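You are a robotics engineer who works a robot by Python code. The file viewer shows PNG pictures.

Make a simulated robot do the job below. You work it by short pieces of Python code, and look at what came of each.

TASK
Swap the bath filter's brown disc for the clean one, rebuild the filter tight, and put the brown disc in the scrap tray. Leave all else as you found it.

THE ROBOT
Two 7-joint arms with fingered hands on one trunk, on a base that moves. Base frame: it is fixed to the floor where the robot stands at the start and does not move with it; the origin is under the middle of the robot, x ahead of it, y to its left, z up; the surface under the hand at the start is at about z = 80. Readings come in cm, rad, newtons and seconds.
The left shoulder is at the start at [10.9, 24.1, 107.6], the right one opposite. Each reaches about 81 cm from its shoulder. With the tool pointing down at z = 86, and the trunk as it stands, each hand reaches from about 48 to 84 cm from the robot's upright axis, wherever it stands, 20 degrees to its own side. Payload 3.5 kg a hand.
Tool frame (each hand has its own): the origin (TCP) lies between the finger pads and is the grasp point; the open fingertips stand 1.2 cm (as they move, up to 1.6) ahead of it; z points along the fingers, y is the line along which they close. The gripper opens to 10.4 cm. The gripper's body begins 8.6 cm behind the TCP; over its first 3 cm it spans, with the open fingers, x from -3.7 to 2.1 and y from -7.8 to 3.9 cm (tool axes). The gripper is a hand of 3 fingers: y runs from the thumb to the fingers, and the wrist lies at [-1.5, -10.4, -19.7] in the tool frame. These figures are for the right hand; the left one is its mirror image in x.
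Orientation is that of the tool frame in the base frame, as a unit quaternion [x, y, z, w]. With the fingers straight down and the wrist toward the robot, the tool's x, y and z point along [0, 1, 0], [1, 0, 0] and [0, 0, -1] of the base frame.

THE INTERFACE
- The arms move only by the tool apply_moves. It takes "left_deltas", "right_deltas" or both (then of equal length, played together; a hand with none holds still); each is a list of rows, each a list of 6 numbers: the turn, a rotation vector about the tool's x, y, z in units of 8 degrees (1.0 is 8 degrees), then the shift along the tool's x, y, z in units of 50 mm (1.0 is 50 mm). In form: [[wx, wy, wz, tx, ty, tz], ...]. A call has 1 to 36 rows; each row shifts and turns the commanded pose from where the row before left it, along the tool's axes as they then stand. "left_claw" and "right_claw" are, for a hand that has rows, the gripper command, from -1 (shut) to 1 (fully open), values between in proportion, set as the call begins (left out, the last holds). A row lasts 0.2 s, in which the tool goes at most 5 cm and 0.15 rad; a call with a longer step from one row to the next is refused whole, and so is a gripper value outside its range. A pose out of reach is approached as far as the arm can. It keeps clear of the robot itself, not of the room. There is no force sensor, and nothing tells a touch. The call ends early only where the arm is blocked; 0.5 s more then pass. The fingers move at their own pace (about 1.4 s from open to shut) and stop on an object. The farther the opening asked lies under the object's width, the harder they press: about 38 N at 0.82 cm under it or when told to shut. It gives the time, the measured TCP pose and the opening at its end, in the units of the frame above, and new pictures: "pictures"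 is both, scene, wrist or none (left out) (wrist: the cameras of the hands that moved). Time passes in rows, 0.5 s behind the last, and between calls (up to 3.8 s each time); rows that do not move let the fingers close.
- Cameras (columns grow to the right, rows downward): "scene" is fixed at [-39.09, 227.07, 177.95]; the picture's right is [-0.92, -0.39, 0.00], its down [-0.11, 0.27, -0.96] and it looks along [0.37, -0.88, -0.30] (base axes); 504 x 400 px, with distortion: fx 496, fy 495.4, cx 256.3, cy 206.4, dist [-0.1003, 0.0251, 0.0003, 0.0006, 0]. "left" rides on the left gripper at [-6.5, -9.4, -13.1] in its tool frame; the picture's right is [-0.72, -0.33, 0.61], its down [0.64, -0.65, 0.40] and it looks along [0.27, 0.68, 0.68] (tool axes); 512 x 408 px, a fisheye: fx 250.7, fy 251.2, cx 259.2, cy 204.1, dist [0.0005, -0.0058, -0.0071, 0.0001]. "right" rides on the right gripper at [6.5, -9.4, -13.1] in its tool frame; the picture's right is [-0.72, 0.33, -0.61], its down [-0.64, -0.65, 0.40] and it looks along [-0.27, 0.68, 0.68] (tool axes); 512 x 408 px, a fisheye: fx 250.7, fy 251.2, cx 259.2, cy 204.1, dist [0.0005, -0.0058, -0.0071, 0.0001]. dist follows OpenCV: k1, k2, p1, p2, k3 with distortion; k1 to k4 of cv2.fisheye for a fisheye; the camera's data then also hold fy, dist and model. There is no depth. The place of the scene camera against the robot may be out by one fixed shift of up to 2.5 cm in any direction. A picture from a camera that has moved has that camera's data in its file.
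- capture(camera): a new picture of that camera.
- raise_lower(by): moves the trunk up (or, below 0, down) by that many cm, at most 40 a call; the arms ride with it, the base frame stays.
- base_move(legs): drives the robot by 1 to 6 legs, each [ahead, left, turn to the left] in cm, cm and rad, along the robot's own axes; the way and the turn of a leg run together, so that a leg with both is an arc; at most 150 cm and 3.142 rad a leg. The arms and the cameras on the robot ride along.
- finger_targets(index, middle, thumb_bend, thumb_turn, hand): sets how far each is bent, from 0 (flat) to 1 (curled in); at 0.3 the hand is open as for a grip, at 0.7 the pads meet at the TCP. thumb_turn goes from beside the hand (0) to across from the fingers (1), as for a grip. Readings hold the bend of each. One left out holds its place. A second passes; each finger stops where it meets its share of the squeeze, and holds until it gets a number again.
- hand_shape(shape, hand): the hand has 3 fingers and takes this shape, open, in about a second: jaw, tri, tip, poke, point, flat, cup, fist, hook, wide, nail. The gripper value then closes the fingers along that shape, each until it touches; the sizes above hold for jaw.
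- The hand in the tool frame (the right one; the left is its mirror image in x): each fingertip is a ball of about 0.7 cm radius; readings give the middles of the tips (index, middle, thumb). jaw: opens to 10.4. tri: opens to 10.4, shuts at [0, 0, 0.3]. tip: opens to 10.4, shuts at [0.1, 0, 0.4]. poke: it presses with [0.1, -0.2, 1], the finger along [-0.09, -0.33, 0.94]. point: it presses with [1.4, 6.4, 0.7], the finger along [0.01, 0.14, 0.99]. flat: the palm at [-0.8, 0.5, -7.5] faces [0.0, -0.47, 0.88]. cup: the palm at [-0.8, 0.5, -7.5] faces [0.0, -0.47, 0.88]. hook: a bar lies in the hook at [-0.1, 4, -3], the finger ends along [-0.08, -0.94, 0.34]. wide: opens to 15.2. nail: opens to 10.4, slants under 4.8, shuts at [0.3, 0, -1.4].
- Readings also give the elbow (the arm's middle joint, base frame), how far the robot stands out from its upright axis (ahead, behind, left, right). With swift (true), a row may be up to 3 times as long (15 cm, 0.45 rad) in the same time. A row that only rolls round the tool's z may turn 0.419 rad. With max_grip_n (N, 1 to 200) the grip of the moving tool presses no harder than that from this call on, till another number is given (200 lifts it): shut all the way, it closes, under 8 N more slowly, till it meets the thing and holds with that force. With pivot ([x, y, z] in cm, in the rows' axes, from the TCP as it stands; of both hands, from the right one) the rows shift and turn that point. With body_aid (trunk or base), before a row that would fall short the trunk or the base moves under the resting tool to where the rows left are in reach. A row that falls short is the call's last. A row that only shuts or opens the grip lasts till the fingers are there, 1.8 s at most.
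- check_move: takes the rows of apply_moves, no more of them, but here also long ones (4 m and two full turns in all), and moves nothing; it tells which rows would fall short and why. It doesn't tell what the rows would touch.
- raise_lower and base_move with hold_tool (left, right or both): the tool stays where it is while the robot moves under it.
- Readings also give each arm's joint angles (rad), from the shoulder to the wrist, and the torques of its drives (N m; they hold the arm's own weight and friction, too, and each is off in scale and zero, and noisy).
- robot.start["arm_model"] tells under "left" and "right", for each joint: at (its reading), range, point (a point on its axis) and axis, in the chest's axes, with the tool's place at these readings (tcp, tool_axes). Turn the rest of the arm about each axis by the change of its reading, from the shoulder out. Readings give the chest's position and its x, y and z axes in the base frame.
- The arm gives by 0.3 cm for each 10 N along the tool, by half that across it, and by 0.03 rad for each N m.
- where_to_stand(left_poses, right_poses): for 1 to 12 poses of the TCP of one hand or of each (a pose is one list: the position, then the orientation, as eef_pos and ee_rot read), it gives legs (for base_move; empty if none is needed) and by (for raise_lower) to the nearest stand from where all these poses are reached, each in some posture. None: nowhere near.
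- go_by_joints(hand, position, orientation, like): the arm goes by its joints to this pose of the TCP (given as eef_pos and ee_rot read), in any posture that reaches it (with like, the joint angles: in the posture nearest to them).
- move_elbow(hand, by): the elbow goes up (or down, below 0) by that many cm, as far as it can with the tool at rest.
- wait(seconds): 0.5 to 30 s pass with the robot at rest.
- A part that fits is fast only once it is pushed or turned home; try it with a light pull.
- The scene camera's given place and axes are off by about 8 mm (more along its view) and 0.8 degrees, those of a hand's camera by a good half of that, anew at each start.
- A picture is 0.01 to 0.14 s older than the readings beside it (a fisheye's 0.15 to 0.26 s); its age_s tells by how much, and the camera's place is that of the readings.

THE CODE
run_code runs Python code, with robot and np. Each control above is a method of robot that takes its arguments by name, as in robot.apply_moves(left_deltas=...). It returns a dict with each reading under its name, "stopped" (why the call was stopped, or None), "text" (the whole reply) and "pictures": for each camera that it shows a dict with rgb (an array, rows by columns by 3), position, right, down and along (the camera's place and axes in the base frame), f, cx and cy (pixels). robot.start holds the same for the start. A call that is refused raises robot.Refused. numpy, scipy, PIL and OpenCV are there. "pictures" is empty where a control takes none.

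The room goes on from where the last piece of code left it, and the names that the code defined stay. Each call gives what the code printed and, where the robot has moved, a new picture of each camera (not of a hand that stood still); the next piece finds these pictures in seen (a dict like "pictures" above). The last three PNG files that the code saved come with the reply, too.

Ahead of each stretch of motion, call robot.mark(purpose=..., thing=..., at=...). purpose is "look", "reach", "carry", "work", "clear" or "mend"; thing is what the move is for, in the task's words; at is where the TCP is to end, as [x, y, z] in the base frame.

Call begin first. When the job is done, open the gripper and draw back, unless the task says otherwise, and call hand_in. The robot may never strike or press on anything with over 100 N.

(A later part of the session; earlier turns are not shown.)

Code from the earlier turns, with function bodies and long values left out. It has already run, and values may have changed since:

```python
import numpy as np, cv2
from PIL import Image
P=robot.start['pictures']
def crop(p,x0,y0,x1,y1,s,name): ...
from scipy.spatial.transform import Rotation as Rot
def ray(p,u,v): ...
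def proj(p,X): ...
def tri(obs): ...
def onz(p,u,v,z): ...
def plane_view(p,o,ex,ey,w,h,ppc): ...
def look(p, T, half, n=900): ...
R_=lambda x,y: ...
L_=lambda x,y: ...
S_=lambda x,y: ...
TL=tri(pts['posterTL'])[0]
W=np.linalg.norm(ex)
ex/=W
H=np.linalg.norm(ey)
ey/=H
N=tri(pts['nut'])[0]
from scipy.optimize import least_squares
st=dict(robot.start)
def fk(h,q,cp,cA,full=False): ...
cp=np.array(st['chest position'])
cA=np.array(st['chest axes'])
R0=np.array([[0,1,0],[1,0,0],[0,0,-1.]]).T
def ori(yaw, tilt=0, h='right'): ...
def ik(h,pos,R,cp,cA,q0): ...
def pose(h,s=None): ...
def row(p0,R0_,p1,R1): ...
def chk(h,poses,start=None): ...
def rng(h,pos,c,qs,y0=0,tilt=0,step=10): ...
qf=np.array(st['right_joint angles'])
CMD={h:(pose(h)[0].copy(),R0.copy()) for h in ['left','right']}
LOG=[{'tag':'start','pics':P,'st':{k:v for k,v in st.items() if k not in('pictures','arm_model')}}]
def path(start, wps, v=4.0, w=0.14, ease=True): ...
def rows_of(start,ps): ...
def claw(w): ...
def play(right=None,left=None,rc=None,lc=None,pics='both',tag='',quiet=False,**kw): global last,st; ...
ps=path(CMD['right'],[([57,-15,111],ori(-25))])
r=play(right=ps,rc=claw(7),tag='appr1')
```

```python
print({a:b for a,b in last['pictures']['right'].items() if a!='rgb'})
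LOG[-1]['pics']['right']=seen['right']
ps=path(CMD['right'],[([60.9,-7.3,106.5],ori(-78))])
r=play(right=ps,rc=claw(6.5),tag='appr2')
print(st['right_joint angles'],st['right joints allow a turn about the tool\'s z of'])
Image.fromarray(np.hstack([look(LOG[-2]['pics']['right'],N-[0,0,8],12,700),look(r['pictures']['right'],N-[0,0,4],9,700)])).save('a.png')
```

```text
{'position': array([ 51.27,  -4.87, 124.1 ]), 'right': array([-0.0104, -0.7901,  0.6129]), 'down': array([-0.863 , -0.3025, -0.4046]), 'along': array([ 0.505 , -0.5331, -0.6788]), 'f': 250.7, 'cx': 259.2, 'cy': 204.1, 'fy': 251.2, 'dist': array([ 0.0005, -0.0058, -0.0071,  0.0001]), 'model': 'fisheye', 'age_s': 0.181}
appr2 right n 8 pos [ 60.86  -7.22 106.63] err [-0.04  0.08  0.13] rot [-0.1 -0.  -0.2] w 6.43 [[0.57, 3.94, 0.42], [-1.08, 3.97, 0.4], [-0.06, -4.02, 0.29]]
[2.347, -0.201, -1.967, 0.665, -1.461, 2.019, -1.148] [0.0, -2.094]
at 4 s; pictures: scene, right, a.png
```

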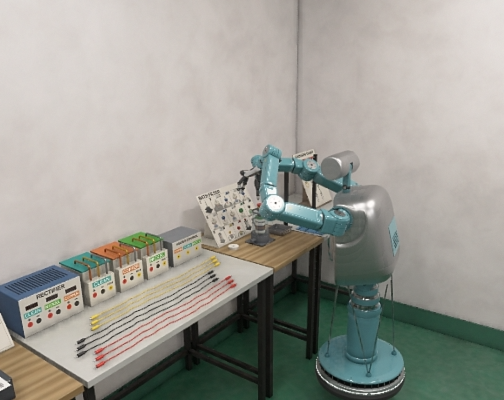

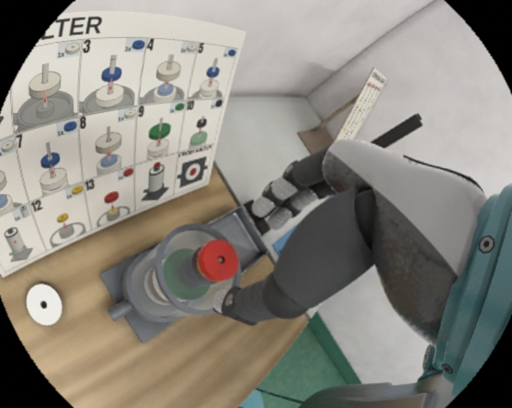

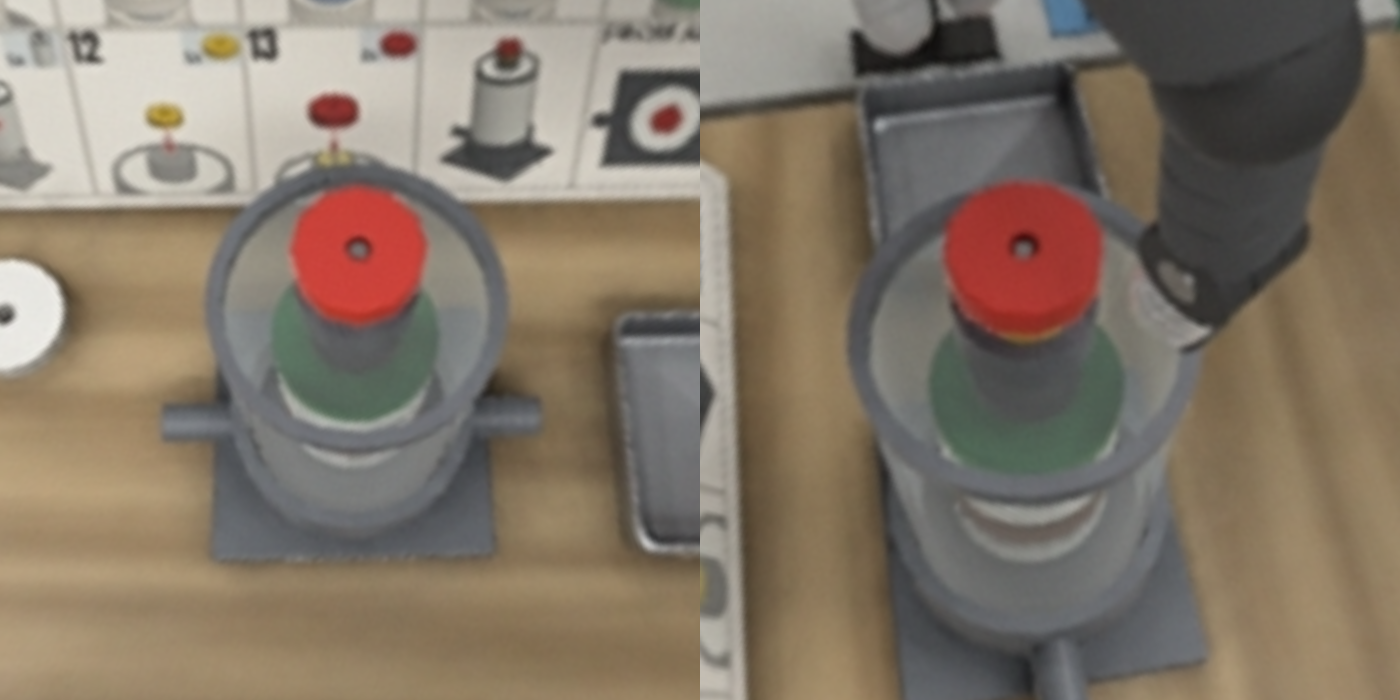

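```python
def unrect_poster(p,ppc=16): return plane_view(p,TL,ex,ey,W,H,ppc)
def gray(a): return cv2.cvtColor(a,cv2.COLOR_RGB2GRAY).astype(np.float32)
VIEWS=[]  # dict(h,pic,tcp,R)
def addview(h,pic,s,name):
    p,R=pose(h,s);VIEWS.append(dict(h=h,pic=pic,tcp=p,R=R,name=name,st=s));return len(VIEWS)-1
addview('right',P['right'],LOG[0]['st'],'r0');addview('left',P['left'],LOG[0]['st'],'l0')
addview('right',LOG[1]['pics']['right'],LOG[1]['st'],'r1');addview('right',seen['right'],LOG[2]['st'],'r2')
ims=[unrect_poster(v['pic']) for v in VIEWS]
Image.fromarray(np.vstack([np.hstack(ims[:2]),np.hstack(ims[2:])])).save('a.png')
def zoom(p,u,v,half=40,s=8):
    M=np.array([[s,0,s*(half-u)],[0,s,s*(half-v)]],float)
    return cv2.warpAffine(p['rgb'],M,(2*half*s,2*half*s),flags=cv2.INTER_CUBIC)
C0=np.array([69.9,7.8,82.2])
rowsim=[]
for X in [N,C0]:
    rowsim.append(np.hstack([zoom(v['pic'],*np.round(proj(v['pic'],X)),25,7) for v in VIEWS]))
    print([np.round(proj(v['pic'],X)) for v in VIEWS])
Image.fromarray(np.vstack(rowsim)).save('b.png')
for v in VIEWS:
    p=v['pic'];print(v['R'].T@(p['position']-v['tcp']),v['R'].T@p['right'],v['R'].T@p['along'])
Image.fromarray(zoom(seen['right'],250,250,75,7)).save('c.png')
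```

```text
[array([116., 141.]), array([451., 108.]), array([131., 219.]), array([219., 267.])]
[array([ 84., 132.]), array([376., 198.]), array([ 46., 186.]), array([ 44., 311.])]
[  6.67  -9.43 -13.08] [-0.7194  0.3261 -0.6133] [-0.2682  0.6839  0.6784]
[ -6.56  -9.33 -13.21] [-0.7179 -0.3277  0.6141] [0.2686 0.6835 0.6787]
[  6.41487707  -9.5012629  -13.04066929] [-0.72057663  0.32587788 -0.61203391] [-0.26663917  0.68447607  0.67851758]
[  6.50015852  -9.37153133 -12.93000154] [-0.71838953  0.32700079 -0.61400301] [-0.26795114  0.68458233  0.67791797]
at 4 s; pictures: a.png, b.png, c.png
```

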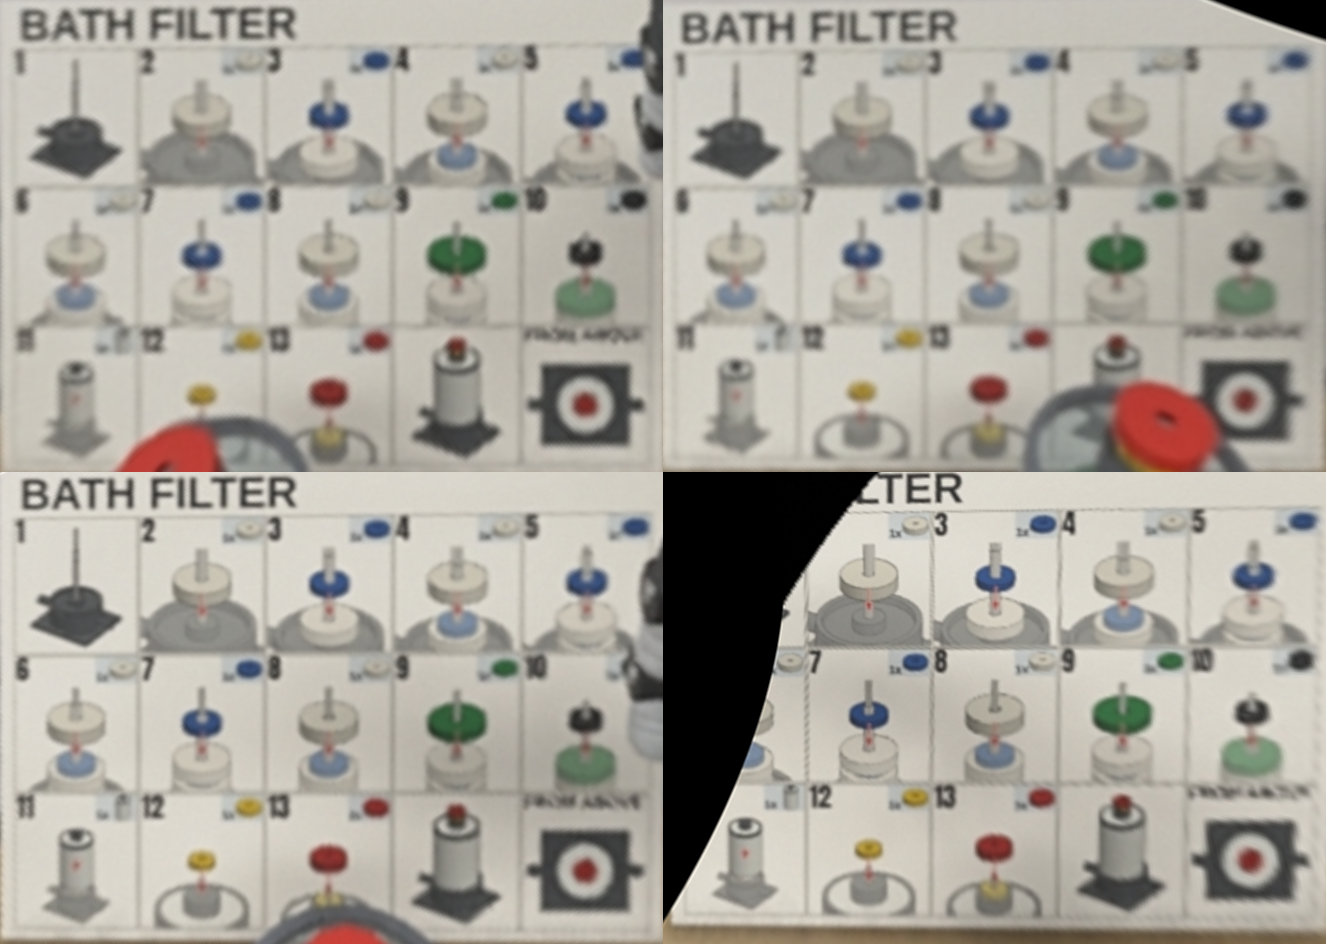

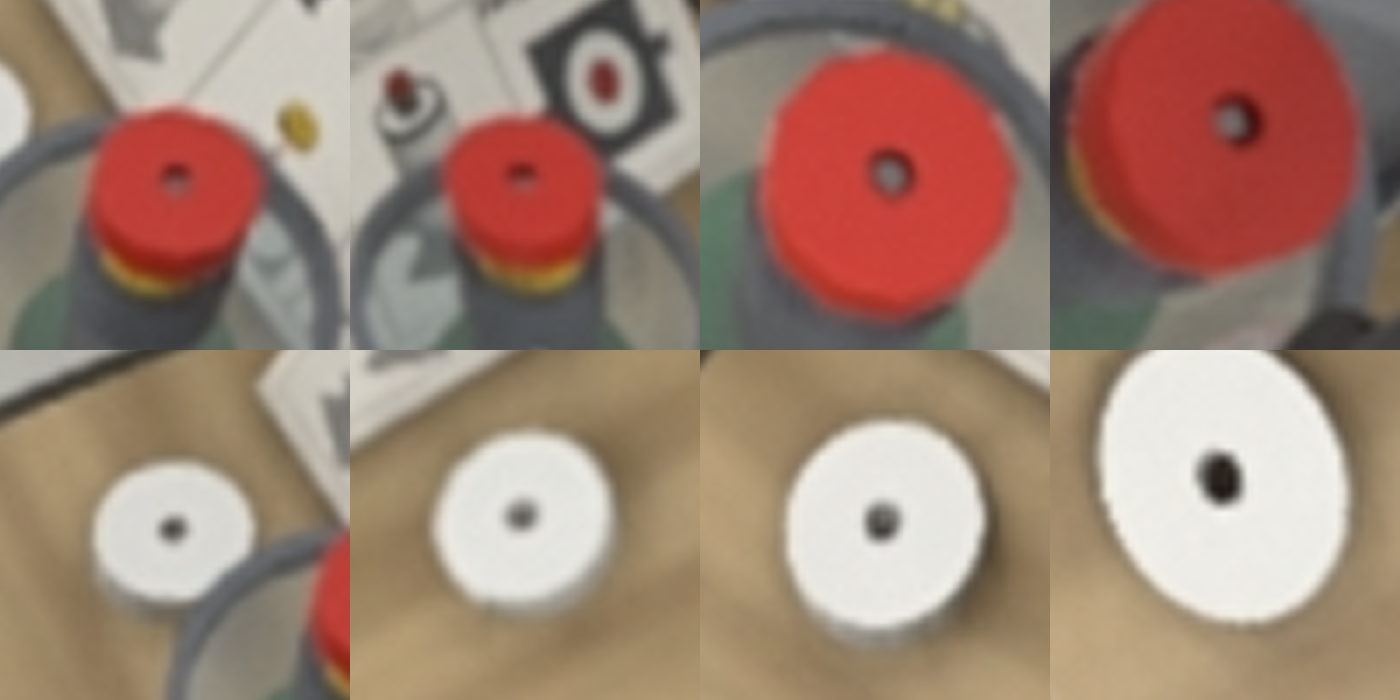

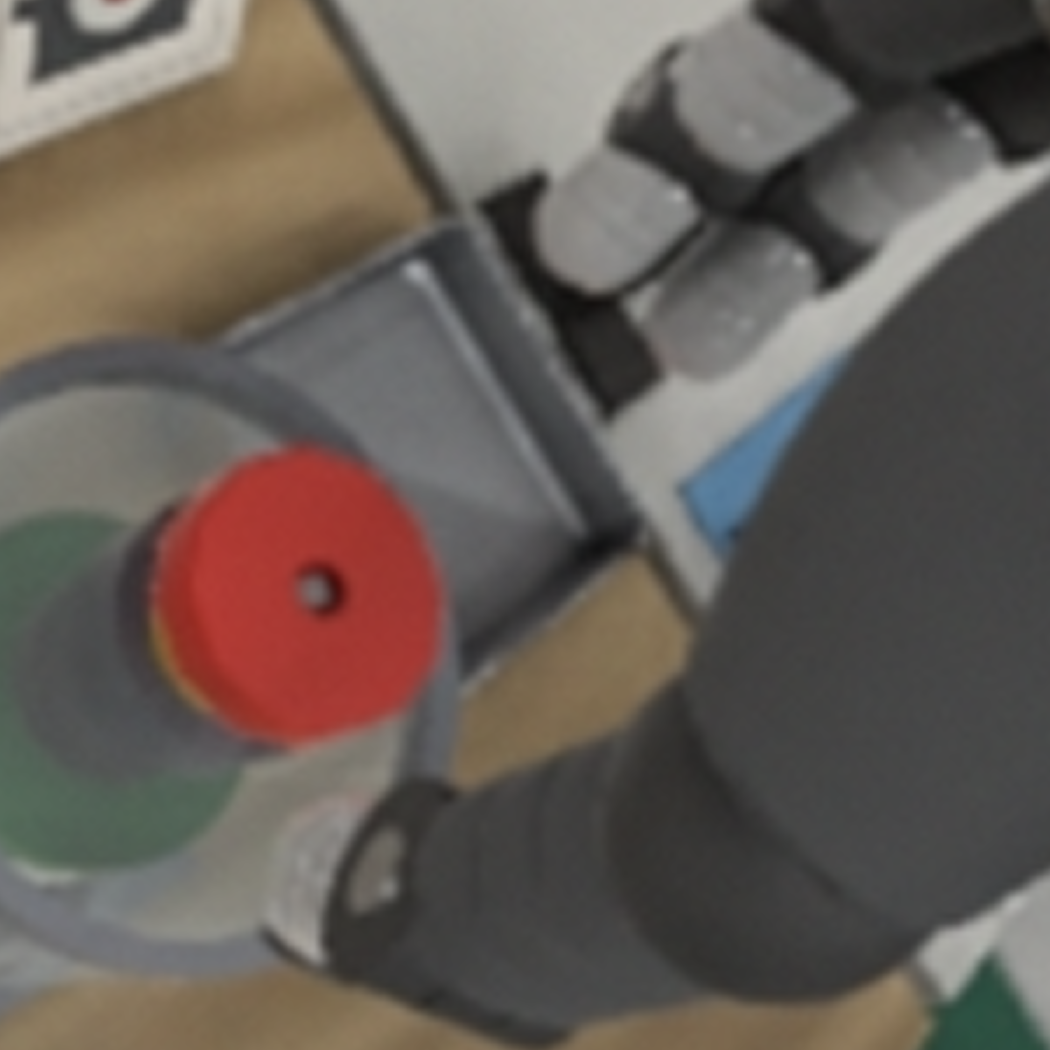

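```python
REF=ims[2]
FE=[(x,y) for x in [75,201,329,457,586] for y in [115,250,388]]+[(x,y) for x in [135,260,385,515] for y in [58,198,335]]+[(60,22),(160,22),(260,22)]
def match_poster(pic,thr=0.8,sr=22,hw=24):
    im=unrect_poster(pic);out={}
    g=cv2.GaussianBlur(im,(0,0),1.5).astype(np.float32);gr=cv2.GaussianBlur(REF,(0,0),1.0).astype(np.float32)
    g=cv2.copyMakeBorder(g,60,60,60,60,cv2.BORDER_REPLICATE);gr=cv2.copyMakeBorder(gr,60,60,60,60,cv2.BORDER_REPLICATE)
    for i,(x,y) in enumerate(FE):
        T=gr[y+60-hw:y+60+hw+1,x+60-hw:x+60+hw+1];Sx=g[y+60-hw-sr:y+60+hw+sr+1,x+60-hw-sr:x+60+hw+sr+1]
        m=cv2.matchTemplate(Sx,T,cv2.TM_CCOEFF_NORMED);j,k=np.unravel_index(m.argmax(),m.shape)
        if m[j,k]<thr or min(j,k)==0 or max(j,k)==2*sr:continue
        dx=.5*(m[j,k-1]-m[j,k+1])/(m[j,k-1]-2*m[j,k]+m[j,k+1]);dy=.5*(m[j-1,k]-m[j+1,k])/(m[j-1,k]-2*m[j,k]+m[j+1,k])
        X=TL+ex*(x+k+dx-sr+.5)/16+ey*(y+j+dy-sr+.5)/16
        out['p%d'%i]=proj(pic,X)
    return out
for v in VIEWS: v['obs']=match_poster(v['pic'],0.88);print(len(v['obs']))
for v,a,b in zip(VIEWS,[(116.14,141.57),(450.57,108.0),(133.3,218.7),(220.9,259.0)],[(83.7,132.4),(375.4,196.6),(47.0,185.4),(43.3,304.3)]):
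    v['obs']['nut']=np.array(a);v['obs']['clean']=np.array(b)
def camR(p):
    M=np.array([p['right'],p['down'],p['along']]).T;U,_,Vt=np.linalg.svd(M);return U@Vt
def adj(p,m,e=None):
    Rc=camR(p);q=dict(p);pos=p['position']+Rc@m[:3];Rn=Rc@Rot.from_rotvec(m[3:]).as_matrix()
    if e is not None: pos=pos+e[:3];Rn=Rot.from_rotvec(e[3:]).as_matrix()@Rn
    q['position']=pos;q['right'],q['down'],q['along']=Rn.T;return q
MO={'left':np.zeros(6),'right':np.zeros(6)}
def BA(views,se=0.03,sr_=0.0007,verbose=True):
    names=sorted({k for v in views for k in v['obs']});names=[k for k in names if sum(k in v['obs'] for v in views)>=2]
    X0=np.array([tri([(adj(v['pic'],MO[v['h']]),*v['obs'][k]) for v in views if k in v['obs']])[0] for k in names])
    idx=[[i for i,k in enumerate(names) if k in v['obs']] for v in views];uv=[np.array([v['obs'][names[i]] for i in ii]) for v,ii in zip(views,idx)]
    nv=len(views)
    def f(x):
        X=x[12+6*nv:].reshape(-1,3);res=[x[:3]/.3,x[3:6]/.006,x[6:9]/.3,x[9:12]/.006]
        for j,v in enumerate(views):
            e=x[12+6*j:18+6*j];q=adj(v['pic'],x[:6] if v['h']=='right' else x[6:12],e)
            res+=[e[:3]/se,e[3:]/sr_]
            d=(proj(q,X[idx[j]])-uv[j]).ravel()/.25
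            res.append(np.sign(d)*np.sqrt(2*(np.sqrt(1+d*d/2)-1)*2))
        return np.concatenate(res)
    s=least_squares(f,np.r_[MO['right'],MO['left'],np.zeros(6*nv),X0.ravel()],x_scale='jac',max_nfev=40)
    x=s.x;cov=np.linalg.inv(s.jac.T@s.jac);sd=np.sqrt(np.diag(cov))
    X=dict(zip(names,x[12+6*nv:].reshape(-1,3)));SD=dict(zip(names,sd[12+6*nv:].reshape(-1,3)))
    MO['right']=x[:6];MO['left']=x[6:12]
    if verbose:
        print('right',np.round(x[:3],2),np.round(np.degrees(x[3:6]),2),'sd',np.round(sd[:3],2),np.round(np.degrees(sd[3:6]),2))
        print('left',np.round(x[6:9],2),np.round(np.degrees(x[9:12]),2),'sd',np.round(sd[6:9],2),np.round(np.degrees(sd[9:12]),2))
        for j,v in enumerate(views):
            e=x[12+6*j:18+6*j];q=adj(v['pic'],MO[v['h']],e);d=proj(q,np.array([X[names[i]] for i in idx[j]]))-uv[j]
            print(v['name'],len(d),'rms',np.round(np.sqrt((d**2).mean()),2),np.round(e[:3],2),np.round(np.degrees(e[3:]),2))
        for k in names:
            if k[0]!='p':print(k,np.round(X[k],2),np.round(SD[k],2))
    return X
XW=BA(VIEWS)
# fingertips drawn into the picture
def tips_world(h,s=None):
    s=s or st;p,R=pose(h,s);return p+np.array(s[h+'_fingertips'])@R.T
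def overlay(q,u,v,half,s,polys,name=None):
    im=zoom(q,u,v,half,s).copy()
    for X,col in polys:
        uv=(proj(q,np.array(X))-[u-half,v-half])*s
        for a in uv.reshape(-1,2): cv2.circle(im,(int(round(a[0])),int(round(a[1]))),1,col,-1)
    if name:Image.fromarray(im).save(name)
    return im
def circ(c,r,n=60,nrm=(0,0,1)):
    nrm=np.array(nrm,float);nrm/=np.linalg.norm(nrm);a=np.cross(nrm,[0.01,1,0.02]);a/=np.linalg.norm(a);b=np.cross(nrm,a)
    t=np.linspace(0,2*np.pi,n,endpoint=False)[:,None];return np.array(c)+r*(np.cos(t)*a+np.sin(t)*b)
q=adj(seen['right'],MO['right']);N=XW['nut']
overlay(q,250,250,75,7,[(circ(t,.7,30,t-q['position']),(0,255,0)) for t in tips_world('right')]+[(circ(N,1.8),(255,255,0)),(circ(N-[0,0,1.2],1.8),(0,255,255)),(circ(N,.35),(255,255,0))],'a.png');
```

```text
30
29
30
24
right [0.07 0.26 0.24] [-0.32  0.49 -0.1 ] sd [0.16 0.13 0.17] [0.14 0.12 0.15]
left [ 0.19 -0.06 -0.48] [ 0.08  0.35 -0.07] sd [0.19 0.19 0.19] [0.16 0.13 0.16]
r0 32 rms 0.03 [0.01 0.01 0.01] [ 0.01 -0.02  0.02]
l0 31 rms 0.05 [-0. -0.  0.] [-0.  0. -0.]
r1 32 rms 0.04 [-0.01 -0.01 -0.  ] [-0.02  0.01 -0.02]
r2 26 rms 0.04 [ 0.    0.01 -0.01] [ 0.02  0.   -0.01]
clean [70.12  7.02 81.57] [0.11 0.12 0.31]
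nut [ 60.84  -7.91 101.56] [0.06 0.07 0.24]
at 4 s; pictures: a.png
```

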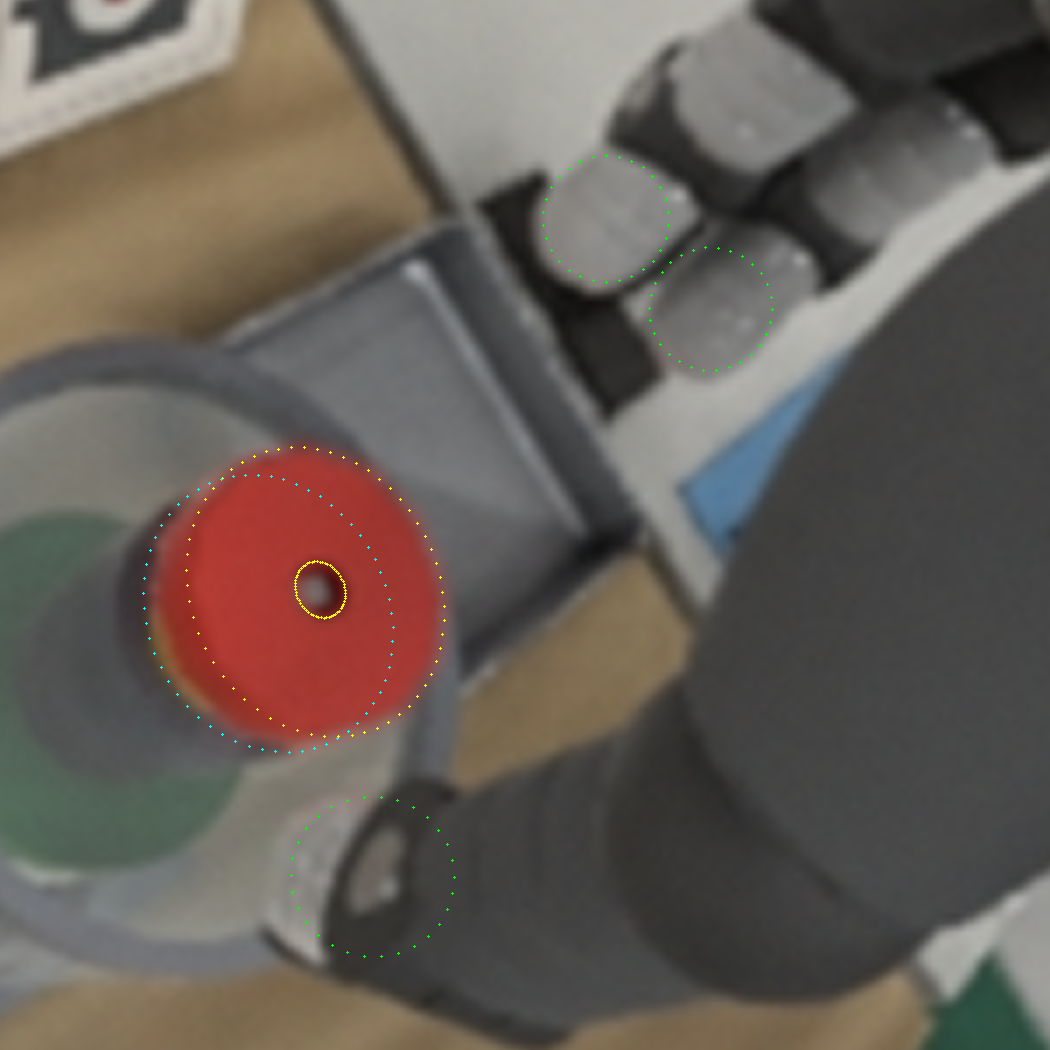

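```python
import inspect
def BA(views,se=0.008,sr_=0.0002,sp=0.07,verbose=True):
    names=sorted({k for v in views for k in v['obs']});names=[k for k in names if sum(k in v['obs'] for v in views)>=2]
    X0=np.array([tri([(adj(v['pic'],MO[v['h']]),*v['obs'][k]) for v in views if k in v['obs']])[0] for k in names])
    idx=[[i for i,k in enumerate(names) if k in v['obs']] for v in views];uv=[np.array([v['obs'][names[i]] for i in ii]) for v,ii in zip(views,idx)]
    sg=[np.array([sp if names[i][0]=='p' else 0.2 for i in ii])[:,None] for ii in idx]
    nv=len(views)
    def f(x):
        X=x[12+6*nv:].reshape(-1,3);res=[x[:3]/.3,x[3:6]/.006,x[6:9]/.3,x[9:12]/.006]
        for j,v in enumerate(views):
            e=x[12+6*j:18+6*j];q=adj(v['pic'],x[:6] if v['h']=='right' else x[6:12],e)
            res+=[e[:3]/se,e[3:]/sr_]
            d=((proj(q,X[idx[j]])-uv[j])/sg[j]).ravel()
            res.append(d/(1+d*d/8)**.25)
        return np.concatenate(res)
    s=least_squares(f,np.r_[MO['right'],MO['left'],np.zeros(6*nv),X0.ravel()],x_scale='jac',max_nfev=40)
    x=s.x;cov=np.linalg.inv(s.jac.T@s.jac);sd=np.sqrt(np.diag(cov))
    X=dict(zip(names,x[12+6*nv:].reshape(-1,3)));SD=dict(zip(names,sd[12+6*nv:].reshape(-1,3)))
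    MO['right']=x[:6];MO['left']=x[6:12]
    if verbose:
        print('right',np.round(x[:3],2),np.round(np.degrees(x[3:6]),2),'sd',np.round(sd[:3],2),np.round(np.degrees(sd[3:6]),2))
        print('left',np.round(x[6:9],2),np.round(np.degrees(x[9:12]),2),'sd',np.round(sd[6:9],2),np.round(np.degrees(sd[9:12]),2))
        for j,v in enumerate(views):
            e=x[12+6*j:18+6*j];q=adj(v['pic'],MO[v['h']],e);d=proj(q,np.array([X[names[i]] for i in idx[j]]))-uv[j]
            print(v['name'],len(d),'rms',np.round(np.sqrt((d**2).mean()),2),np.round(e[:3],2),np.round(np.degrees(e[3:]),2))
        for k in names:
            if k[0]!='p':print(k,np.round(X[k],2),np.round(SD[k],2))
    return X
XW=BA(VIEWS);N=XW['nut']
Q=[adj(v['pic'],MO[v['h']]) for v in VIEWS]
def elev(q,ax,z0,z1,hw=6,ppc=40,grid=True,off=0):
    # picture laid on the vertical plane through the axis (moved 'off' toward the camera), facing the camera; z ticks each cm
    a=np.array([ax[0],ax[1],0])-q['position']*[1,1,0];a/=np.linalg.norm(a);r=np.cross(a,[0,0,1.])
    im=plane_view(q,np.array([ax[0],ax[1],z1])-hw*r-off*a,r,[0,0,-1],2*hw,z1-z0,ppc).copy()
    if grid:
        for z in range(int(np.ceil(z0)),int(z1)+1):
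            y=int((z1-z)*ppc);cv2.line(im,(0,y),(12,y),(0,0,255),1);cv2.putText(im,str(z),(14,y+4),0,.4,(0,0,255),1);cv2.line(im,(int(hw*ppc)-4,y),(int(hw*ppc)+4,y),(0,255,255),1)
        for x in range(-int(hw),int(hw)+1): cv2.line(im,(int((hw+x)*ppc),0),(int((hw+x)*ppc),10),(0,0,255),1)
    return im
Image.fromarray(np.hstack([elev(Q[i],N,78,106,5.5,36) for i in [0,1,2,3]])).save('a.png')
Image.fromarray(np.hstack([elev(Q[i],N,80,104,4.5,40,off=2.7) for i in [0,1,2,3]])).save('b.png')
Image.fromarray(np.hstack([plane_view(Q[i],N+[3,3,0],[0,-1,0],[-1,0,0],6,6,60) for i in [0,1,2,3]])).save('c.png')
```

```text
right [0.09 0.29 0.24] [-0.23  0.48 -0.27] sd [0.14 0.1  0.15] [0.07 0.06 0.09]
left [ 0.35 -0.05 -0.65] [-0.09  0.23 -0.26] sd [0.15 0.12 0.16] [0.1  0.08 0.09]
r0 32 rms 0.04 [0.01 0.01 0.01] [ 0.01 -0.01  0.02]
l0 31 rms 0.06 [-0. -0.  0.] [-0.  0.  0.]
r1 32 rms 0.04 [-0.01 -0.01 -0.  ] [-0.01  0.01 -0.01]
r2 26 rms 0.05 [ 0.    0.   -0.01] [ 0.01 -0.   -0.01]
clean [70.03  7.02 81.52] [0.06 0.05 0.24]
nut [ 60.81  -7.94 101.56] [0.03 0.03 0.22]
at 4 s; pictures: a.png, b.png, c.png
```

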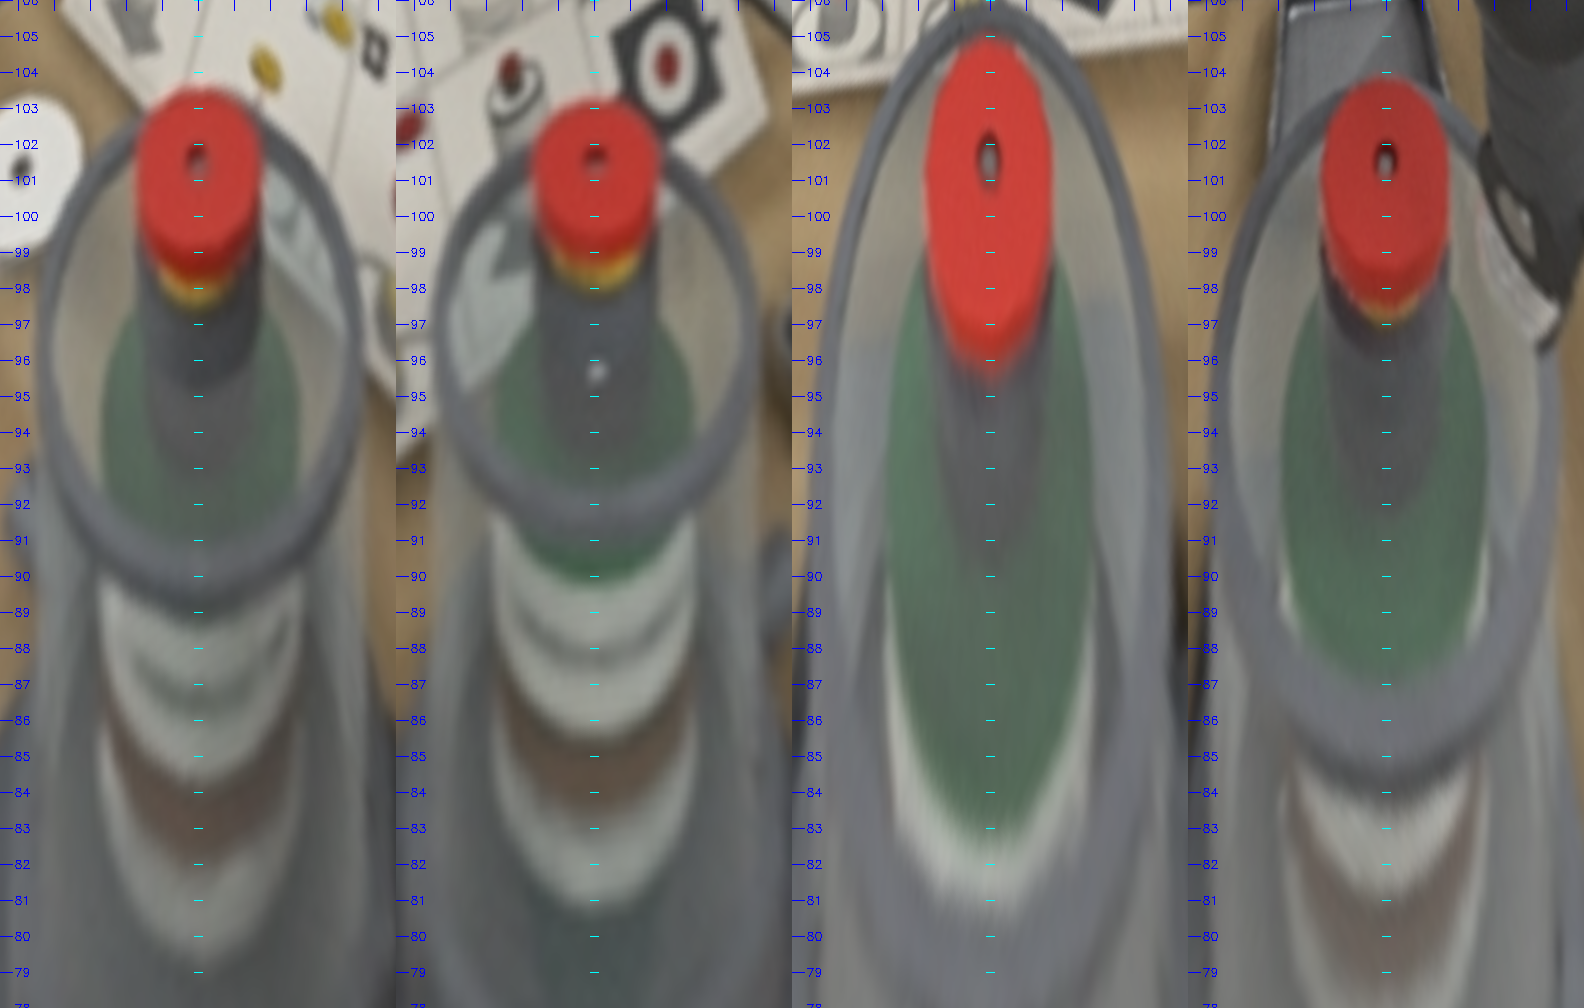

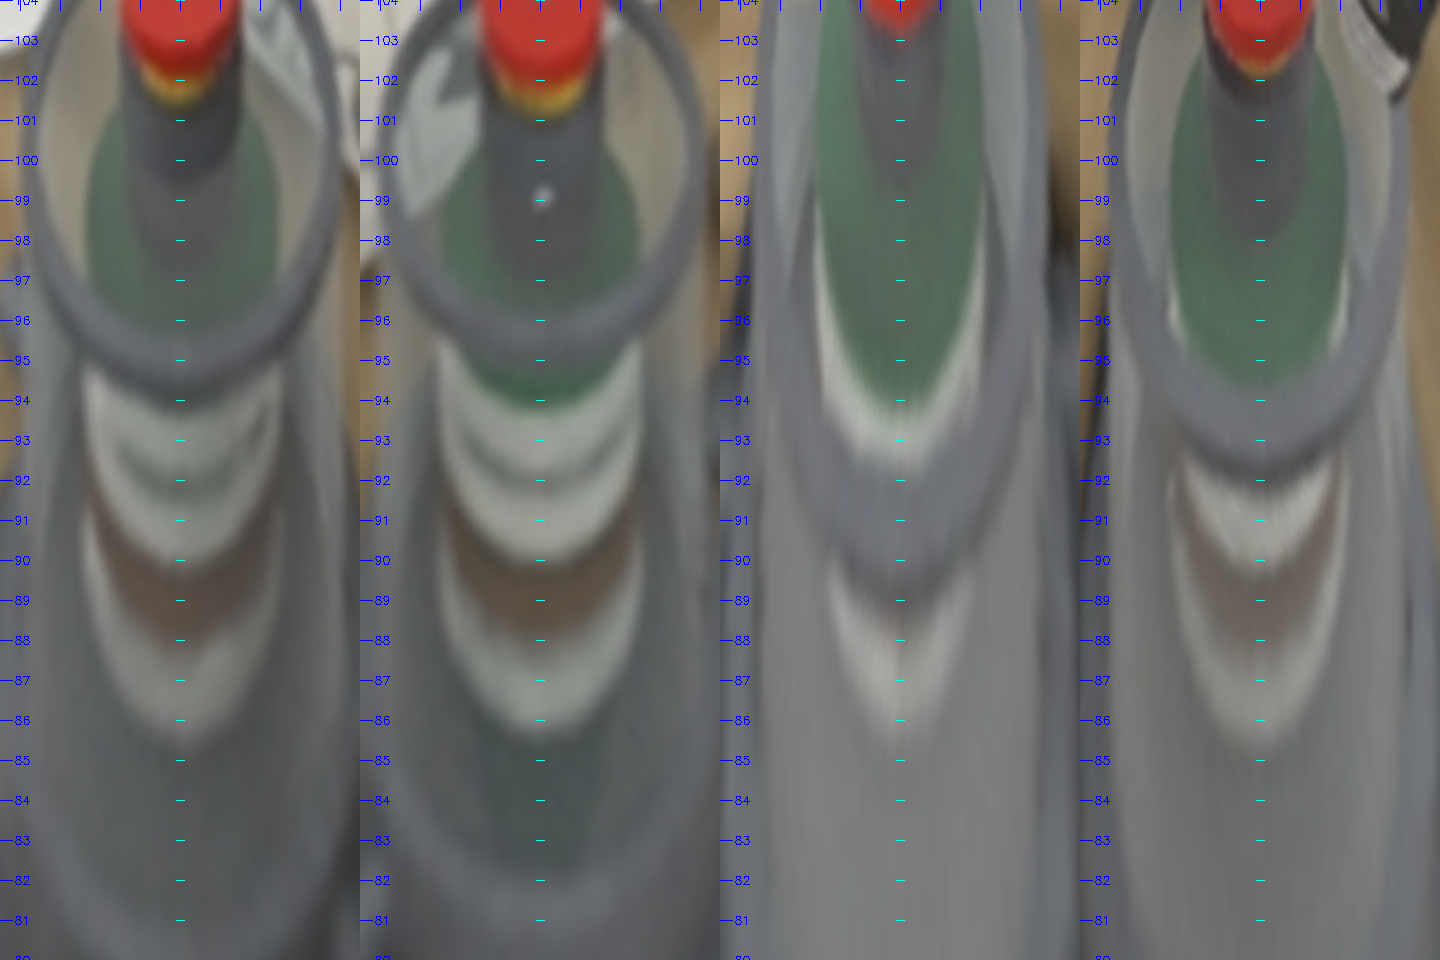

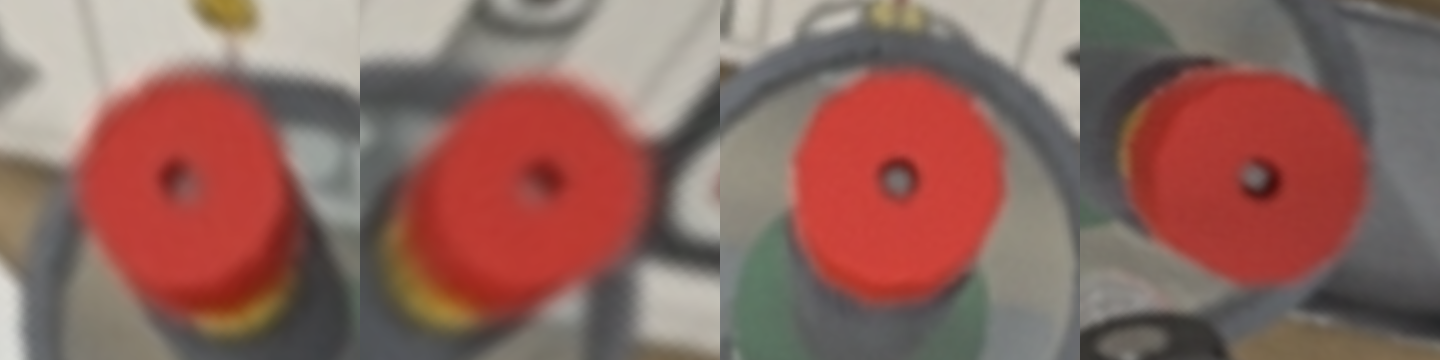

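```python
MT={'right':np.array([6.5,-9.4,-13.1]),'left':np.array([-6.5,-9.4,-13.1])}
def _rc(h):
    r=np.array([-0.7194,0.3264,-0.6131]);a=np.array([-0.2678,0.6841,0.6785])
    if h=='left': r=np.array([r[0],-r[1],-r[2]]);a=np.array([-a[0],a[1],a[2]])
    d=np.cross(a,r);M=np.array([r,d,a]).T;U,_,Vt=np.linalg.svd(M);return U@Vt
RC={h:_rc(h) for h in MT}
def tcp_of(h,pic):
    R=camR(pic)@RC[h].T;return pic['position']-R@MT[h],R
def cam(h):
    r=robot.capture(camera=h);return r['pictures'][h]
def rep(h,pic):
    p,R=tcp_of(h,pic);print('  true',h,np.round(p,2),'-cmd',np.round(p-CMD[h][0],2),np.round(np.degrees(Rot.from_matrix(R@CMD[h][1].T).as_rotvec()),2));return p,R
for v in VIEWS: print(v['name'],np.round(tcp_of(v['h'],v['pic'])[0],2),v['tcp'],np.round(np.degrees(Rot.from_matrix(tcp_of(v['h'],v['pic'])[1]@v['R'].T).as_rotvec()),2))
rep('right',seen['right']);rep('left',P['left'])
CMD['right']=(CMD['right'][0]+[-0.02,0.14,-0.02],CMD['right'][1])
AX=N[:2].copy()
def gp(z,yaw,tilt=0,h='right',ax=None,off=(-0.2,0.05,0.35)):
    # pose that has the point (ax,z) at 'off' in the tool frame
    R=ori(yaw,tilt,h);o=np.array(off,float)*([1,1,1] if h=='right' else [-1,1,1])
    ax=AX if ax is None else ax
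    return np.array([ax[0],ax[1],z])-R@o,R
robot.mark(purpose='reach',thing='red nut of the bath filter',at=gp(101.0,-78)[0].round(1).tolist())
r=play(right=path(CMD['right'],[gp(103.5,-78),gp(101.0,-78)],v=2.5),rc=claw(5.2),tag='nut pre')
pr=cam('right');rep('right',pr);q=adj(pr,MO['right'])
overlay(q,260,255,60,8,[(circ(t,.7,30,t-q['position']),(0,255,0)) for t in tips_world('right')]+[(circ(N,1.8),(255,255,0)),(circ(N-[0,0,1.0],1.8),(0,255,255)),(circ(N,.35),(255,255,0))],'a.png');
pl=cam('left');Image.fromarray(look(adj(pl,MO['left']),N,7,700)).save('b.png')
print(st['right_joint torques'])
```

```text
r0 [ 51.1  -25.1  116.74] [ 51.13 -25.26 116.76] [-0.01  0.   -0.03]
l0 [ 53.34  19.66 116.28] [ 53.28  19.7  116.17] [ 0.11  0.07 -0.04]
r1 [ 57.01 -14.75 111.  ] [ 57.12 -14.73 111.06] [ 0.08 -0.08 -0.01]
r2 [ 60.86  -7.26 106.47] [ 60.86  -7.22 106.63] [-0.03  0.06  0.06]
  true right [ 60.86  -7.26 106.47] -cmd [-0.04  0.04 -0.03] [-0.15  0.05 -0.12]
  true left [ 53.34  19.66 116.28] -cmd [ 0.06 -0.04  0.11] [ 0.11  0.07 -0.04]
nut pre right n 4 pos [ 61.05  -8.08 101.4 ] err [ 0.06 -0.23  0.05] rot [ 0.1 -0.2 -0.1] w 5.19 [[0.63, 3.2, 0.34], [-1.12, 3.3, 0.46], [0.02, -3.43, 0.23]]
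  true right [ 61.1   -7.92 101.44] -cmd [ 0.11 -0.07  0.09] [ 0.02 -0.13 -0.02]
[17.5, 3.07, 2.94, -2.2, -0.62, 0.12, 0.12]
at 5 s; pictures: scene, right, a.png, b.png
```

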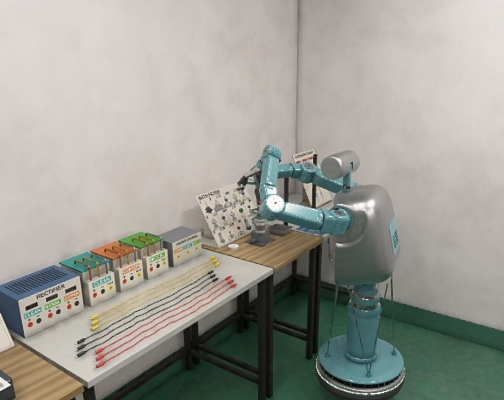

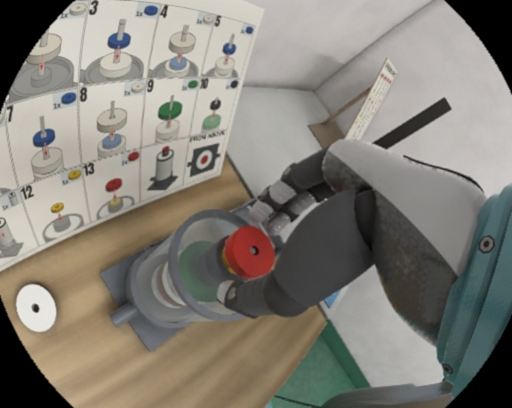

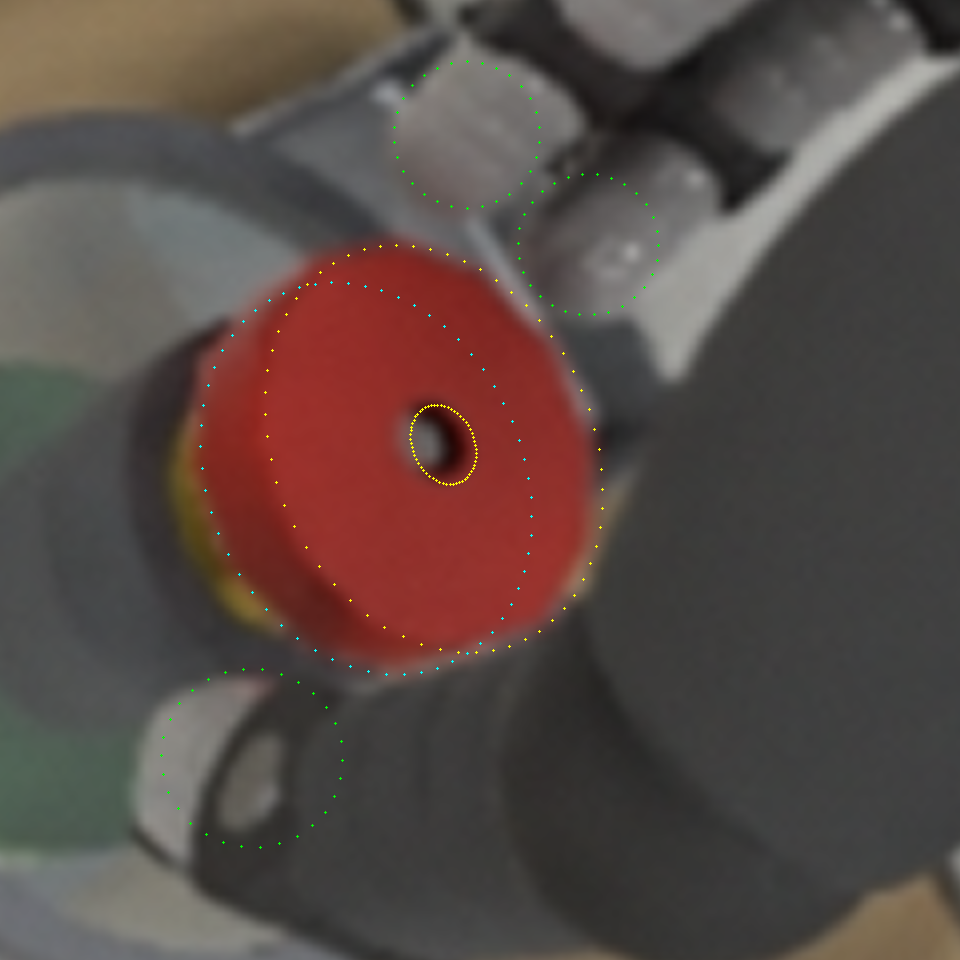

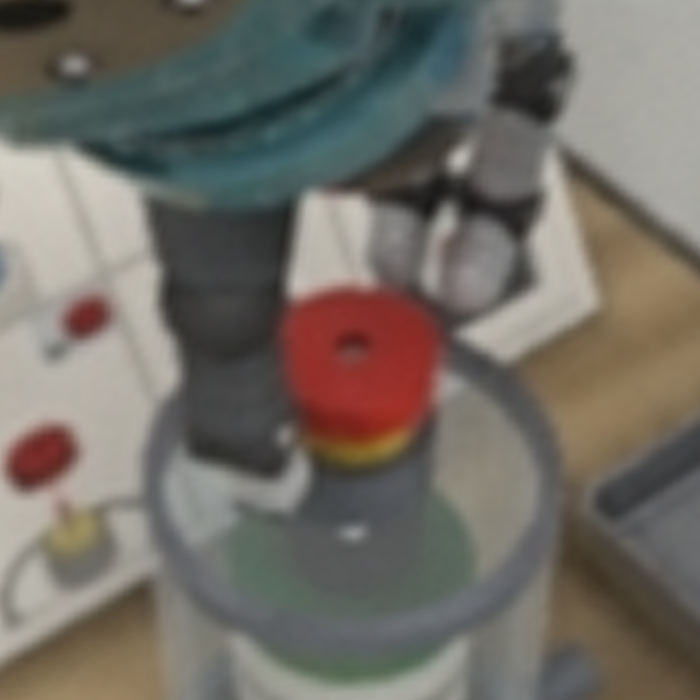

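```python
addview('right',pr,st,'r3');VIEWS[-1]['obs']=match_poster(pr,0.88)
OFF=np.array([-0.2,0.05,0.35])
def hold(h,n=1): return [(CMD[h][0].copy(),CMD[h][1].copy())]*n
def roll(h,deg,c=None,pre=0,post=0,step=14,piv=None,pics=None,tag='',quiet=False,**kw):
    # turn anticlockwise (seen from above) by deg about the vertical through piv (tool frame)
    global st,last
    piv=OFF*([1,1,1] if h=='right' else [-1,1,1]) if piv is None else np.array(piv)
    n=int(np.ceil(abs(deg)/step+(1 if abs(deg)>2*step else 0)));wt=np.ones(n)
    if abs(deg)>2*step: wt[0]=wt[-1]=.5
    d=wt/wt.sum()*deg
    rows=[[0]*6]*pre+[[0,0,-x/8,0,0,0] for x in d]+[[0]*6]*post
    a={h+'_deltas':rows,'pivot':list(map(float,piv))}
    if c is not None:a[h+'_claw']=c
    if pics:a['pictures']=pics
    r=robot.apply_moves(**a,**kw);last=r;st={k:v for k,v in r.items() if k!='pictures'}
    p,R=CMD[h];R2=R@Rot.from_euler('z',-deg,degrees=True).as_matrix();CMD[h]=(p+R@piv-R2@piv,R2)
    p,R=pose(h)
    if not quiet:print(tag,h,'yaw',round(yaw_of(R),1),'pos',p,'err',np.round(p-CMD[h][0],2),'rot',np.round(np.degrees(Rot.from_matrix(R@CMD[h][1].T).as_rotvec()),1),'w',st[h+'_width'],st[h+'_fingertips'])
    if r['stopped']:print('STOPPED',r['stopped'])
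    LOG.append({'tag':tag,'pics':r['pictures'],'st':st,'cmd':dict(CMD)})
    return r
def yaw_of(R): return np.degrees(np.arctan2(R[1,1],R[0,1]))
robot.mark(purpose='work',thing='red nut: unscrew it',at=CMD['right'][0].round(1).tolist())
r=roll('right',30,c=-1,pre=1,step=8,tag='first turn')
print(st['right_joint torques'],st['clock'])
pr=cam('right');rep('right',pr);q=adj(pr,MO['right'])
def topv(q,z,half=3,ppc=60,ax=None):
    ax=AX if ax is None else ax
    return plane_view(q,[ax[0]+half,ax[1]+half,z],[0,-1,0],[-1,0,0],2*half,2*half,ppc)
Image.fromarray(np.hstack([topv(adj(VIEWS[-1]['pic'],MO['right']),N[2],3,90),topv(q,N[2],3,90)])).save('a.png')
pl=cam('left');ql=adj(pl,MO['left'])
Image.fromarray(np.hstack([topv(Q[1],80.6,11,30),topv(ql,80.6,11,30)])).save('b.png')
Image.fromarray(look(ql,N,7,700)).save('c.png')
```

```text
first turn right yaw -47.7 pos [ 61.09  -7.79 101.4 ] err [ 0.17 -0.02  0.05] rot [0.  0.  0.3] w 2.34 [[0.69, 1.98, 0.4], [-1.14, 2.09, 0.38], [-0.17, -2.05, 0.16]]
[15.6, 2.06, 4.5, -1.95, 0.13, 0.44, -0.01] 7.7
  true right [ 61.05  -7.77 101.34] -cmd [ 0.13 -0.   -0.01] [0.06 0.09 0.26]
at 8 s; pictures: scene, right, a.png, b.png, c.png
```

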